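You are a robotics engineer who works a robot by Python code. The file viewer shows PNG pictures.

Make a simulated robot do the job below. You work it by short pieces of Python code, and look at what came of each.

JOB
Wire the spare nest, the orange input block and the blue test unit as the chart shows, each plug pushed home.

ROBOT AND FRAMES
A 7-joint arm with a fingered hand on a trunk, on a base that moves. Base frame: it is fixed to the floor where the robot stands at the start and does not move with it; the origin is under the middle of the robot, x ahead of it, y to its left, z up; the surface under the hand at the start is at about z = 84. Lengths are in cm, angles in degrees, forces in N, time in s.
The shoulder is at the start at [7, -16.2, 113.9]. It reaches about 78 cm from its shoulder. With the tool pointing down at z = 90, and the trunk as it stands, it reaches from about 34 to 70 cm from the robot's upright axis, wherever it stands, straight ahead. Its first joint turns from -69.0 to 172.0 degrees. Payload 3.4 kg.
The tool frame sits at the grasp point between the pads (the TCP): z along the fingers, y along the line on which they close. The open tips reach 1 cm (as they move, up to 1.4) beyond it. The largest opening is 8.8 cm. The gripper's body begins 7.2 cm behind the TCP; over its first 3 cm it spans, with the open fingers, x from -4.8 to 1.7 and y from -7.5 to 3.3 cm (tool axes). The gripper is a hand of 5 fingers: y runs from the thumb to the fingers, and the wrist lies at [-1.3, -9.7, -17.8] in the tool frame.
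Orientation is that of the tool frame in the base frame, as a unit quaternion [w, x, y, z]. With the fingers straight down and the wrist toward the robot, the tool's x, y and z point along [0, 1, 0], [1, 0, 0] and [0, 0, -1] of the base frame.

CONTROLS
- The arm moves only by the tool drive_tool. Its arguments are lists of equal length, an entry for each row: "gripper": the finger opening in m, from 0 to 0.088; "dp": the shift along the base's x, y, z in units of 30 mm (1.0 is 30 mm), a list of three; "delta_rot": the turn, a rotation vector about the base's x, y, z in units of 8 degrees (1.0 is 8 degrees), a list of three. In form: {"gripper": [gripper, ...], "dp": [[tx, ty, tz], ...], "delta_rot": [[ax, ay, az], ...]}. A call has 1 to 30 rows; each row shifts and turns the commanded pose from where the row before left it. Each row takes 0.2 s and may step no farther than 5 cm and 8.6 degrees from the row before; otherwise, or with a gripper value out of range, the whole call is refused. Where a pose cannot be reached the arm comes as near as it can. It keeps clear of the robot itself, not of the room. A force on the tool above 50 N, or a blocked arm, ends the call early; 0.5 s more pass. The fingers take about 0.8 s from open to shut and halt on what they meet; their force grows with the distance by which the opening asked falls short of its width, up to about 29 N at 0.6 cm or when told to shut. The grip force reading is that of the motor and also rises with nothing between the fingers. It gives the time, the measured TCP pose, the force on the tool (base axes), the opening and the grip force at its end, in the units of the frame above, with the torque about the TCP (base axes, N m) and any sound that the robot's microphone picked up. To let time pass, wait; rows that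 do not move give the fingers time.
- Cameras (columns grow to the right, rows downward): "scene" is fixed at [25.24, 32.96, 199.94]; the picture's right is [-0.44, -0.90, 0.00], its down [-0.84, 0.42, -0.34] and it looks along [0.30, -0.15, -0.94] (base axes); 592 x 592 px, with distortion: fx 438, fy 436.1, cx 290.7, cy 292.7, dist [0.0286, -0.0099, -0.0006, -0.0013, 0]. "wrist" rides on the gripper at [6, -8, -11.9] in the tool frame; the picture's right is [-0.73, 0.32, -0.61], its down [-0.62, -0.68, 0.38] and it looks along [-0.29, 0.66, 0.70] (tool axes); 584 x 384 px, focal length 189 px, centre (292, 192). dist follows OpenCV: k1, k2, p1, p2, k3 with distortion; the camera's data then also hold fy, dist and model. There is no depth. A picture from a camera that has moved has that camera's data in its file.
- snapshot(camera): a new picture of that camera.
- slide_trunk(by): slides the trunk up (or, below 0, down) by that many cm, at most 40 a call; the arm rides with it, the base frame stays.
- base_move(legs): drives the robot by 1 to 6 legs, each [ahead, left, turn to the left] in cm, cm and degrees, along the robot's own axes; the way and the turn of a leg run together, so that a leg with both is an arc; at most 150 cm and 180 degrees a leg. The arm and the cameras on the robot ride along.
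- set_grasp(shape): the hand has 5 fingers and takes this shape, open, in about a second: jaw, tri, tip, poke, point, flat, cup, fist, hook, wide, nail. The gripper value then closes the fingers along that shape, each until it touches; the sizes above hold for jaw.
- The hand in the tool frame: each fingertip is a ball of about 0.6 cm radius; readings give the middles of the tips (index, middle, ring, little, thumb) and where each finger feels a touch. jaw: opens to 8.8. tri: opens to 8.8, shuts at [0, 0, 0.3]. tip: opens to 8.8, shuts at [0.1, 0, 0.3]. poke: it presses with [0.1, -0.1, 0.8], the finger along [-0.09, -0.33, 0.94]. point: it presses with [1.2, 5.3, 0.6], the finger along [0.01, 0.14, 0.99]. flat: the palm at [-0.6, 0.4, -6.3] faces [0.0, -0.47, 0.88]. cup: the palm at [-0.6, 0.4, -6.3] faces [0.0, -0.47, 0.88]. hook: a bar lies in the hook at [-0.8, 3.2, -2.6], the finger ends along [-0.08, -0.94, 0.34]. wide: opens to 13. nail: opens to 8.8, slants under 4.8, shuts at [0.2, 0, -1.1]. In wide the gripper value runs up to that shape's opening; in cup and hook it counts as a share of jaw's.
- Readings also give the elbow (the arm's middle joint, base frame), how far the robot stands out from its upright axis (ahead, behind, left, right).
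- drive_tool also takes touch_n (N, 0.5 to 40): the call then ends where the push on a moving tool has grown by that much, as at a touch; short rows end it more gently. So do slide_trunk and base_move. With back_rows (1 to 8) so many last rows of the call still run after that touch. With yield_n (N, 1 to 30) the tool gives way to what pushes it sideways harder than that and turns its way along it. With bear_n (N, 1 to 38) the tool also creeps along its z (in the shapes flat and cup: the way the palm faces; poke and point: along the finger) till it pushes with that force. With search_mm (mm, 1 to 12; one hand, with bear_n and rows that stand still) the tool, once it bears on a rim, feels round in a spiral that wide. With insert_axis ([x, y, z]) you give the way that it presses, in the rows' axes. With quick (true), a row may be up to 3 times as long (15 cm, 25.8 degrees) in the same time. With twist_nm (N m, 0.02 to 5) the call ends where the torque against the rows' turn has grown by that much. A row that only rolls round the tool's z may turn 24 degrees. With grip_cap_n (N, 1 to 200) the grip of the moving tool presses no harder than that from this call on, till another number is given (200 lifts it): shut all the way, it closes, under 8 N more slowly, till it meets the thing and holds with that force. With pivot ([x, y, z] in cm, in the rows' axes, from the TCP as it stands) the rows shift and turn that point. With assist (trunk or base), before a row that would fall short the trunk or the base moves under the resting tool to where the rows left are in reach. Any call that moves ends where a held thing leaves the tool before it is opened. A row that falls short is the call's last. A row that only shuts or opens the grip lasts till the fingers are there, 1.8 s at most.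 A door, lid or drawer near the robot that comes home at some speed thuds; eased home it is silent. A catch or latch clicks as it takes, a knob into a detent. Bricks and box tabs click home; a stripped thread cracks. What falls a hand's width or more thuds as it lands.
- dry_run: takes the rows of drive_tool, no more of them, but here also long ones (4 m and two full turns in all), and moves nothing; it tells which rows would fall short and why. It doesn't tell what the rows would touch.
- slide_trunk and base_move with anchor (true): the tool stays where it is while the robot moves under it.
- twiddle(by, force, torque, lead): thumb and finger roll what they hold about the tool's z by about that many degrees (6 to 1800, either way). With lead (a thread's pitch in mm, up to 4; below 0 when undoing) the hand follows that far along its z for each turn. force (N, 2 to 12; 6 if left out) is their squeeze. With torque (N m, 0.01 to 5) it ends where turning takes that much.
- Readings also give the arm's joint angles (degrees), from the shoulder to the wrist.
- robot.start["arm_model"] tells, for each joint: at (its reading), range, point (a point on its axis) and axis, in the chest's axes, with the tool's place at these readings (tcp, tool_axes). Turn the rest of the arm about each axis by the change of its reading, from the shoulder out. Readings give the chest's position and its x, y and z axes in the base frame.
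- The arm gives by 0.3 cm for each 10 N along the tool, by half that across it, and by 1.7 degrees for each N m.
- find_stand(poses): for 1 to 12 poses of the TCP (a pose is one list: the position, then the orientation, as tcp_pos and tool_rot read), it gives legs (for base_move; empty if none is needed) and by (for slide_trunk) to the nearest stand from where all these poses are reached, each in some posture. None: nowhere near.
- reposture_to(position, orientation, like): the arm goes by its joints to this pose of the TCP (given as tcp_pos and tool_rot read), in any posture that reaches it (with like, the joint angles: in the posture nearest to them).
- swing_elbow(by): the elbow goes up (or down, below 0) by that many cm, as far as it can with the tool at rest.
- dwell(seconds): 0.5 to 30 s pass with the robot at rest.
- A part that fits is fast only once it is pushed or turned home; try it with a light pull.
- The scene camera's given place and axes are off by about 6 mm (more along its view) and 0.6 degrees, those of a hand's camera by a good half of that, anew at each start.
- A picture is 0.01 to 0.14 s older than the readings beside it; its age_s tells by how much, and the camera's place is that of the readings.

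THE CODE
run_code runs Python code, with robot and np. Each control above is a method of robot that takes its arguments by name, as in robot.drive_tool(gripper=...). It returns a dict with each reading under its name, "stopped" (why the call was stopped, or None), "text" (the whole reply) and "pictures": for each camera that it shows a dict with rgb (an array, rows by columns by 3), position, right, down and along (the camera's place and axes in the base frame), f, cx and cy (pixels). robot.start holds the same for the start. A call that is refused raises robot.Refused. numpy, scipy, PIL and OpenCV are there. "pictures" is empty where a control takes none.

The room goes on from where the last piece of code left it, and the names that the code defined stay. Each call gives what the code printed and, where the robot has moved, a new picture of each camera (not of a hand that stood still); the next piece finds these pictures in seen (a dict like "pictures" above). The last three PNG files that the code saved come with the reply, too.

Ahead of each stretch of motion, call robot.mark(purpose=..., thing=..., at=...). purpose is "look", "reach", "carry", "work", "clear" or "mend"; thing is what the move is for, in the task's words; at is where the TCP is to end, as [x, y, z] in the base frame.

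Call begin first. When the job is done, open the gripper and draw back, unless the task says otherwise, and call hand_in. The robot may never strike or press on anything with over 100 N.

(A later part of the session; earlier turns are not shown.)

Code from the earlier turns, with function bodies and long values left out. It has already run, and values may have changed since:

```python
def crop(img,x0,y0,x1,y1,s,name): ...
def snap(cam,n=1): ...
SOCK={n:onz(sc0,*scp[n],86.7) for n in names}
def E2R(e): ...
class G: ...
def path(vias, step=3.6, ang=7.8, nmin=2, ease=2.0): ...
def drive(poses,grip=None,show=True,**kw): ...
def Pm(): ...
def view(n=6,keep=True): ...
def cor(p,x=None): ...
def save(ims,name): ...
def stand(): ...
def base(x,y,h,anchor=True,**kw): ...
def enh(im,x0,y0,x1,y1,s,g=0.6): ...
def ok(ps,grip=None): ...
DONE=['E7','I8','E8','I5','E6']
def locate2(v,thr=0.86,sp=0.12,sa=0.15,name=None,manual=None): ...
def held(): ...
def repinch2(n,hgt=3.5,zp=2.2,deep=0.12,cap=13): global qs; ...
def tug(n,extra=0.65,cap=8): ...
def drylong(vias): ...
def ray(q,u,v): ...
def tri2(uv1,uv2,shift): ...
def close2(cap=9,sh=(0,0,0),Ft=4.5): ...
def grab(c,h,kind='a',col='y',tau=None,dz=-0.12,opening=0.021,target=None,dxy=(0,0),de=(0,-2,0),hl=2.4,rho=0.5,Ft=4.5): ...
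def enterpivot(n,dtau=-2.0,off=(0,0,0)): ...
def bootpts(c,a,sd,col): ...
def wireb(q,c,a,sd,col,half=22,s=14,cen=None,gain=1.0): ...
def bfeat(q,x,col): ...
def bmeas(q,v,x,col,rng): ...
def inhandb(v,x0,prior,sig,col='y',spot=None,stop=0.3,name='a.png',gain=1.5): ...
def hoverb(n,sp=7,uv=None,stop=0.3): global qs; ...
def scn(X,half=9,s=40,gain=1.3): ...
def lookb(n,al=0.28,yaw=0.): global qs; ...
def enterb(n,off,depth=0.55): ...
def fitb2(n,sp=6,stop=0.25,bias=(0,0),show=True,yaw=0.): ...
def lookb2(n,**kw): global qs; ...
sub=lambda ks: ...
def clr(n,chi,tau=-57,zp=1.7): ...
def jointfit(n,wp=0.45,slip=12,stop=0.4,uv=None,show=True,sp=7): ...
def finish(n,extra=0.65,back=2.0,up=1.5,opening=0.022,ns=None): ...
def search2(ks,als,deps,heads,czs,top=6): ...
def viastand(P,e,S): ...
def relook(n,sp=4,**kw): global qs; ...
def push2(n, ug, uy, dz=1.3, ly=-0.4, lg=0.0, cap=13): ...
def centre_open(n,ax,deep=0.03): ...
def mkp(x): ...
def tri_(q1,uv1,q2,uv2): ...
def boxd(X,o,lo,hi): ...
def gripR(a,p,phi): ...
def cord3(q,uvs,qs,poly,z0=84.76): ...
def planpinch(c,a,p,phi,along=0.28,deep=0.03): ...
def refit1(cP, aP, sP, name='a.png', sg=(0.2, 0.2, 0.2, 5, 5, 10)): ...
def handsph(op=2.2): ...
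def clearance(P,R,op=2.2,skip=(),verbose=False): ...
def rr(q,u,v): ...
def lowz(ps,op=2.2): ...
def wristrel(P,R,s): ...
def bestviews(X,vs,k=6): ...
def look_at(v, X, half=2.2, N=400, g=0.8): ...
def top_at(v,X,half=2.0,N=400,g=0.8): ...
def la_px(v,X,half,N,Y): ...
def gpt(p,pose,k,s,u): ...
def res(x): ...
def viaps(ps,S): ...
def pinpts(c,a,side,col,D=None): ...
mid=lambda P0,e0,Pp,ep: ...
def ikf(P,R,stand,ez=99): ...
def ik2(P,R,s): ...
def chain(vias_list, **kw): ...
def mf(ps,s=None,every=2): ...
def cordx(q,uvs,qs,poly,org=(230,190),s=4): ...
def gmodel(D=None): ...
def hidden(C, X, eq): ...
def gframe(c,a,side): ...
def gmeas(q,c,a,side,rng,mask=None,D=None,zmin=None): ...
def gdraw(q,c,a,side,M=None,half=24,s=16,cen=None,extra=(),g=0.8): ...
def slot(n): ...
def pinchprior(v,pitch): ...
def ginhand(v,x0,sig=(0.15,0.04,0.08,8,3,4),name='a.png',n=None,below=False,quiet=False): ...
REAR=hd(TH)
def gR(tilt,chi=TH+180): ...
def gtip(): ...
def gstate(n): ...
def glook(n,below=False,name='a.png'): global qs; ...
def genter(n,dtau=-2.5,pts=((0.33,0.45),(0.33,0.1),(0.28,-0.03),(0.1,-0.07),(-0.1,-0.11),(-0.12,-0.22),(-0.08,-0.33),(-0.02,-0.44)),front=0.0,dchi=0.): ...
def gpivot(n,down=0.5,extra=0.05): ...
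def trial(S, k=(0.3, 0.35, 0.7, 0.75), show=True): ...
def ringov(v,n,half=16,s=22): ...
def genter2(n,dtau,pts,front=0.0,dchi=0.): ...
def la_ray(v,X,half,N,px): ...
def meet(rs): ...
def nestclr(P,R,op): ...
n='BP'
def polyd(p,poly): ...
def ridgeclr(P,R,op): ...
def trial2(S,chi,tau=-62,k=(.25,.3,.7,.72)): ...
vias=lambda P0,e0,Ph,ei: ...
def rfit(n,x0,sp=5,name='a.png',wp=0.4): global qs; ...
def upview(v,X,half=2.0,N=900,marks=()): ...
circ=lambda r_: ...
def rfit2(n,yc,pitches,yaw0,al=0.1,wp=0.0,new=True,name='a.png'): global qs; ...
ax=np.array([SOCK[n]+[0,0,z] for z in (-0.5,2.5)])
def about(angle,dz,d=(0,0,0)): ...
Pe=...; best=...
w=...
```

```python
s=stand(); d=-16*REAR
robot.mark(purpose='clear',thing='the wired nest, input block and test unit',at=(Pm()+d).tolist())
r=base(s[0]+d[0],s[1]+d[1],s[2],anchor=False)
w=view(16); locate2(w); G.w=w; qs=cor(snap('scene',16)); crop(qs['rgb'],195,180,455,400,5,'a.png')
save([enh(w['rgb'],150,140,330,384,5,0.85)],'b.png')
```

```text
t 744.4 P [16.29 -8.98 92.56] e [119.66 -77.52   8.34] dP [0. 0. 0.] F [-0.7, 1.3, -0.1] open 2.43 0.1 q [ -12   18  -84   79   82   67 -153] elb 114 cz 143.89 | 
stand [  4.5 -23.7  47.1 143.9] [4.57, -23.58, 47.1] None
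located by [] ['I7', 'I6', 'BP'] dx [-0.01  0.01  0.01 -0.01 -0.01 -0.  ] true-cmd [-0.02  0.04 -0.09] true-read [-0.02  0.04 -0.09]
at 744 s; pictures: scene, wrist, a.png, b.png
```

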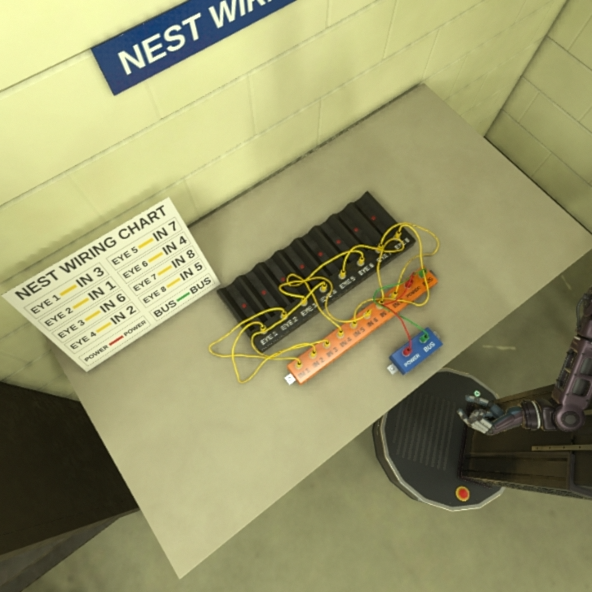

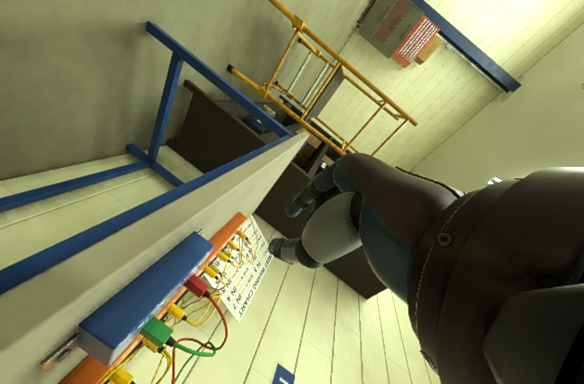

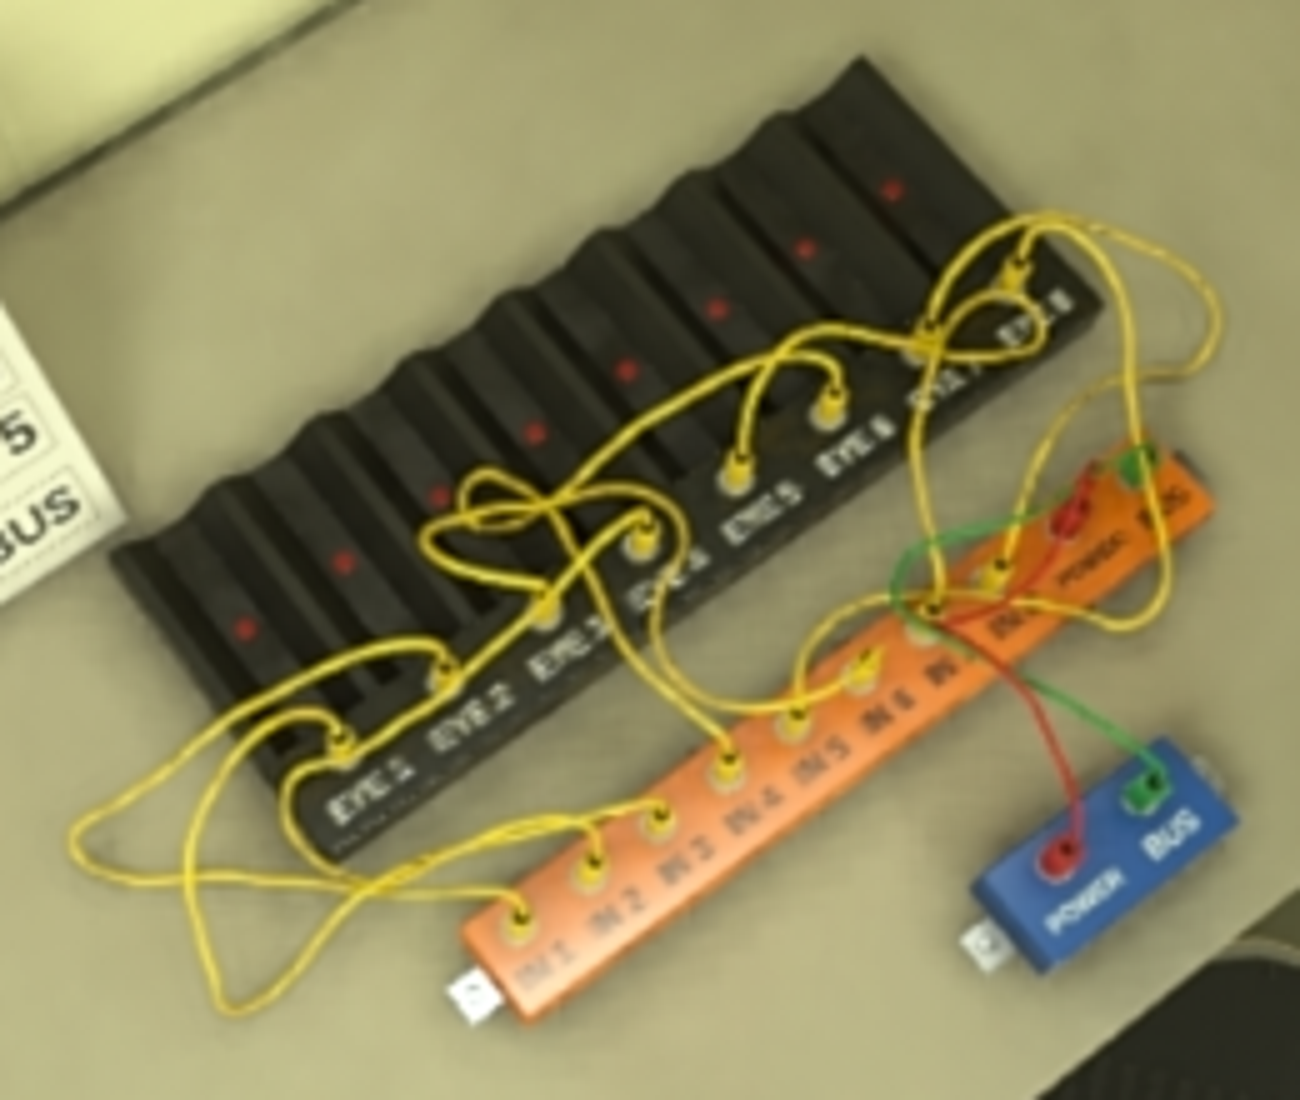

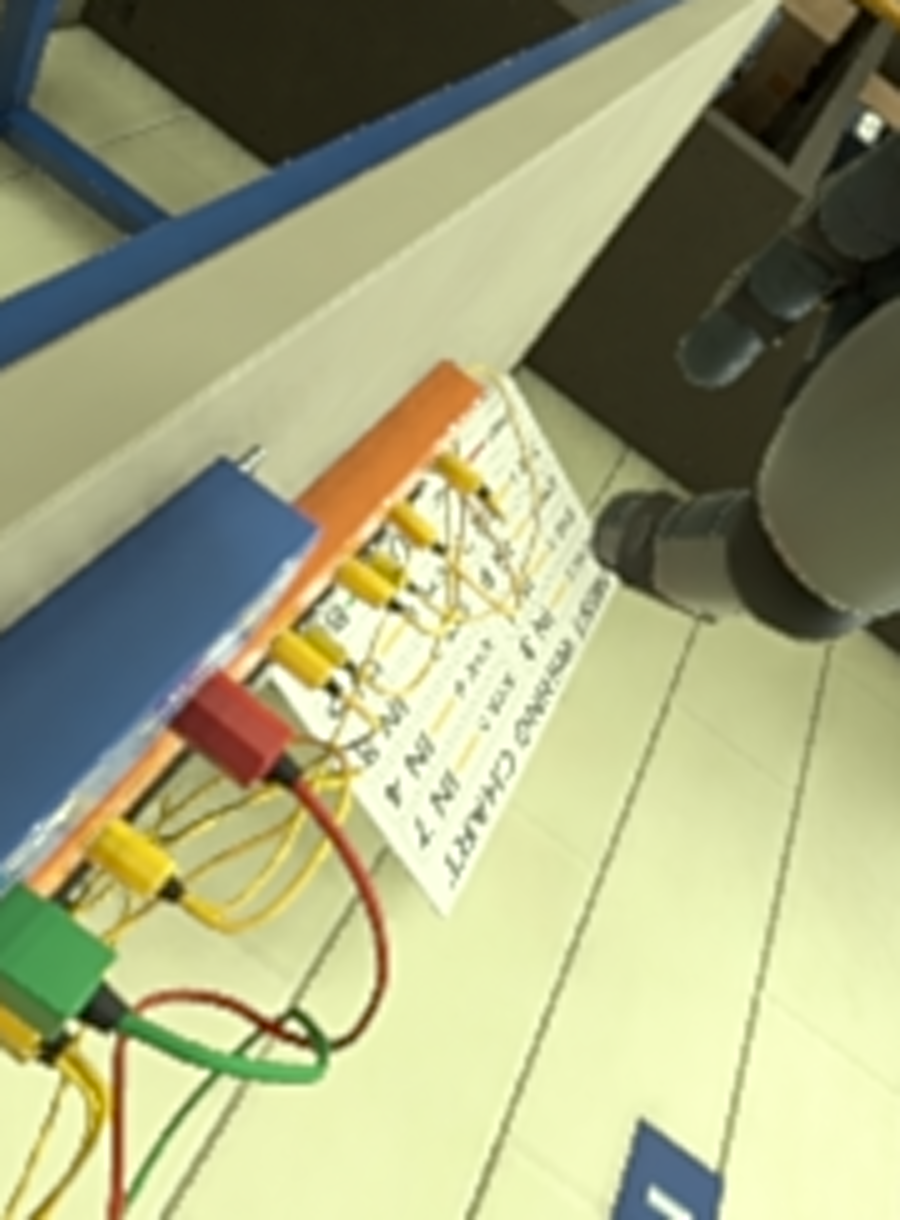

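```python
from PIL import Image
r = robot.snapshot(camera="scene")
p = r["pictures"]["scene"]
im = Image.fromarray(np.asarray(p["rgb"]).astype(np.uint8))
im.resize((1184,1184), Image.LANCZOS).save("final_scene.png")
r2 = robot.snapshot(camera="wrist")
p2 = r2["pictures"]["wrist"]
Image.fromarray(np.asarray(p2["rgb"]).astype(np.uint8)).resize((1168,768), Image.LANCZOS).save("final_wrist.png")
print(r["text"][:800])
print(len(DONE), DONE)
```

```text
taken
20 ['E7', 'I8', 'E8', 'I5', 'E6', 'OP', 'I4', 'E5', 'I7', 'E3', 'I6', 'E2', 'I1', 'E1', 'I3', 'E4', 'I2', 'OB', 'BB', 'BP']
at 744 s; pictures: final_scene.png, final_wrist.png
```

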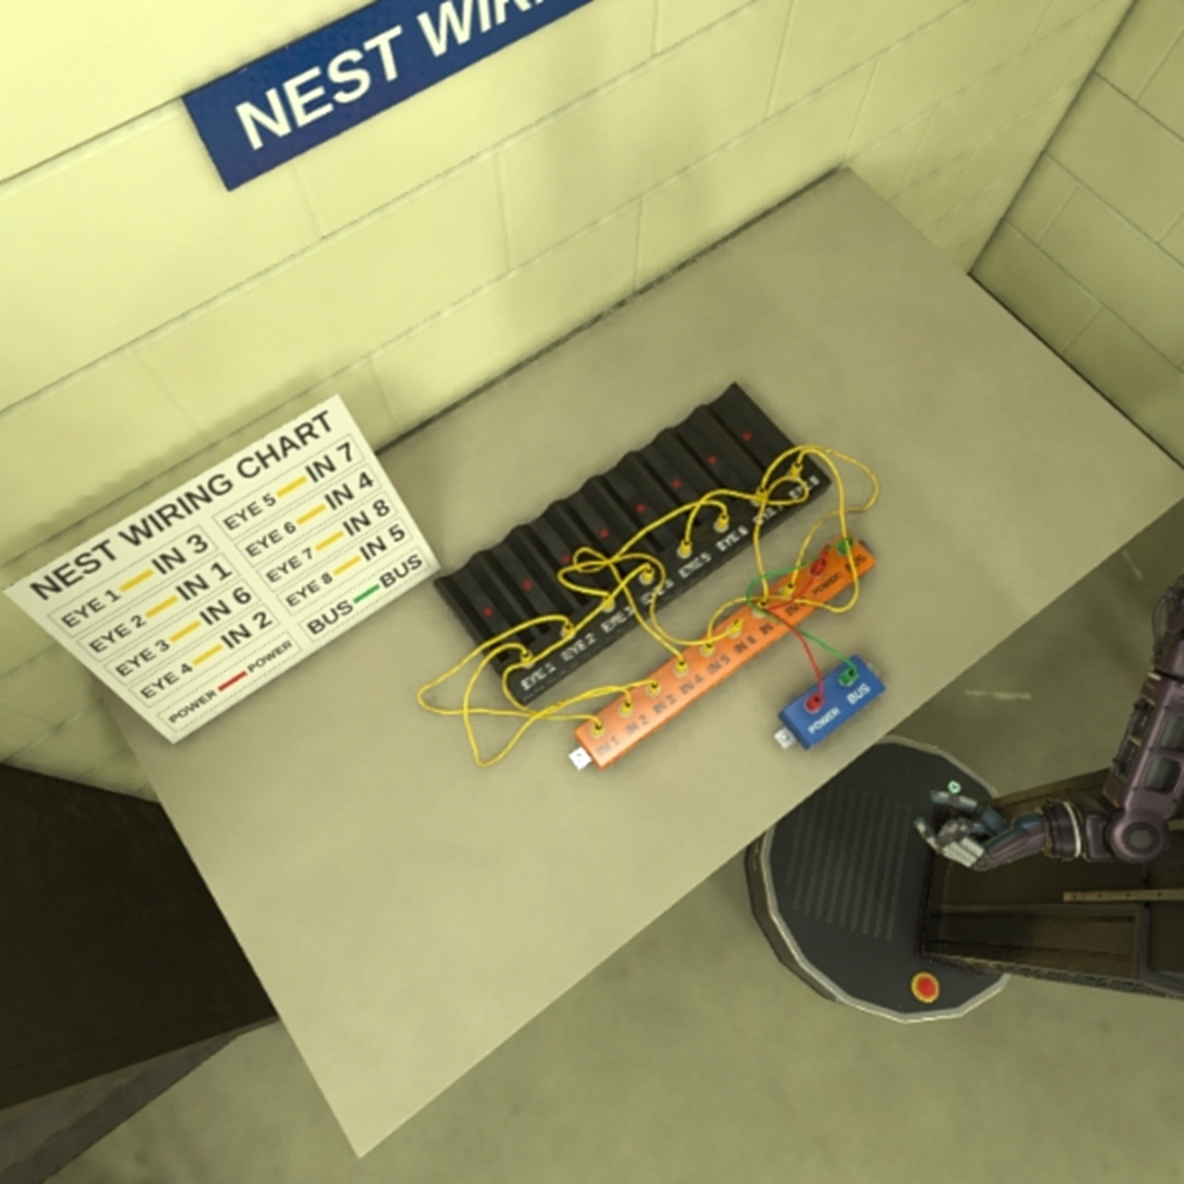

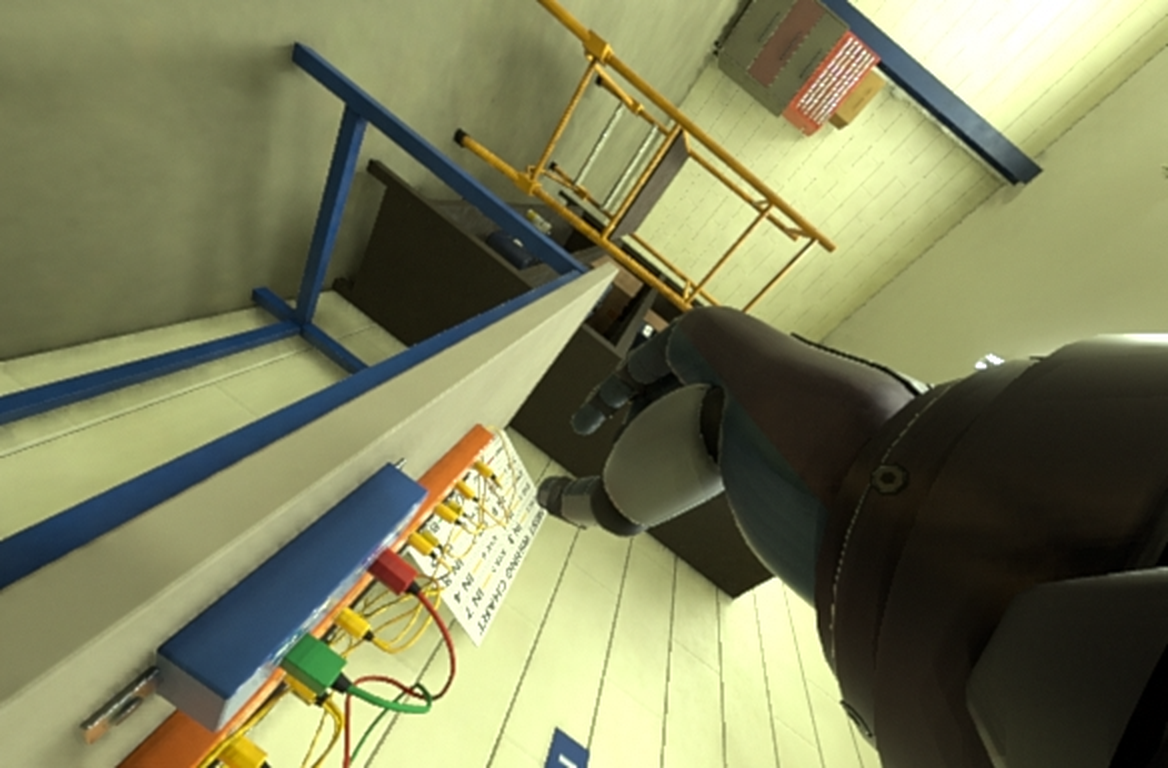

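Request:
hand_in()

```text
Handed in.
```

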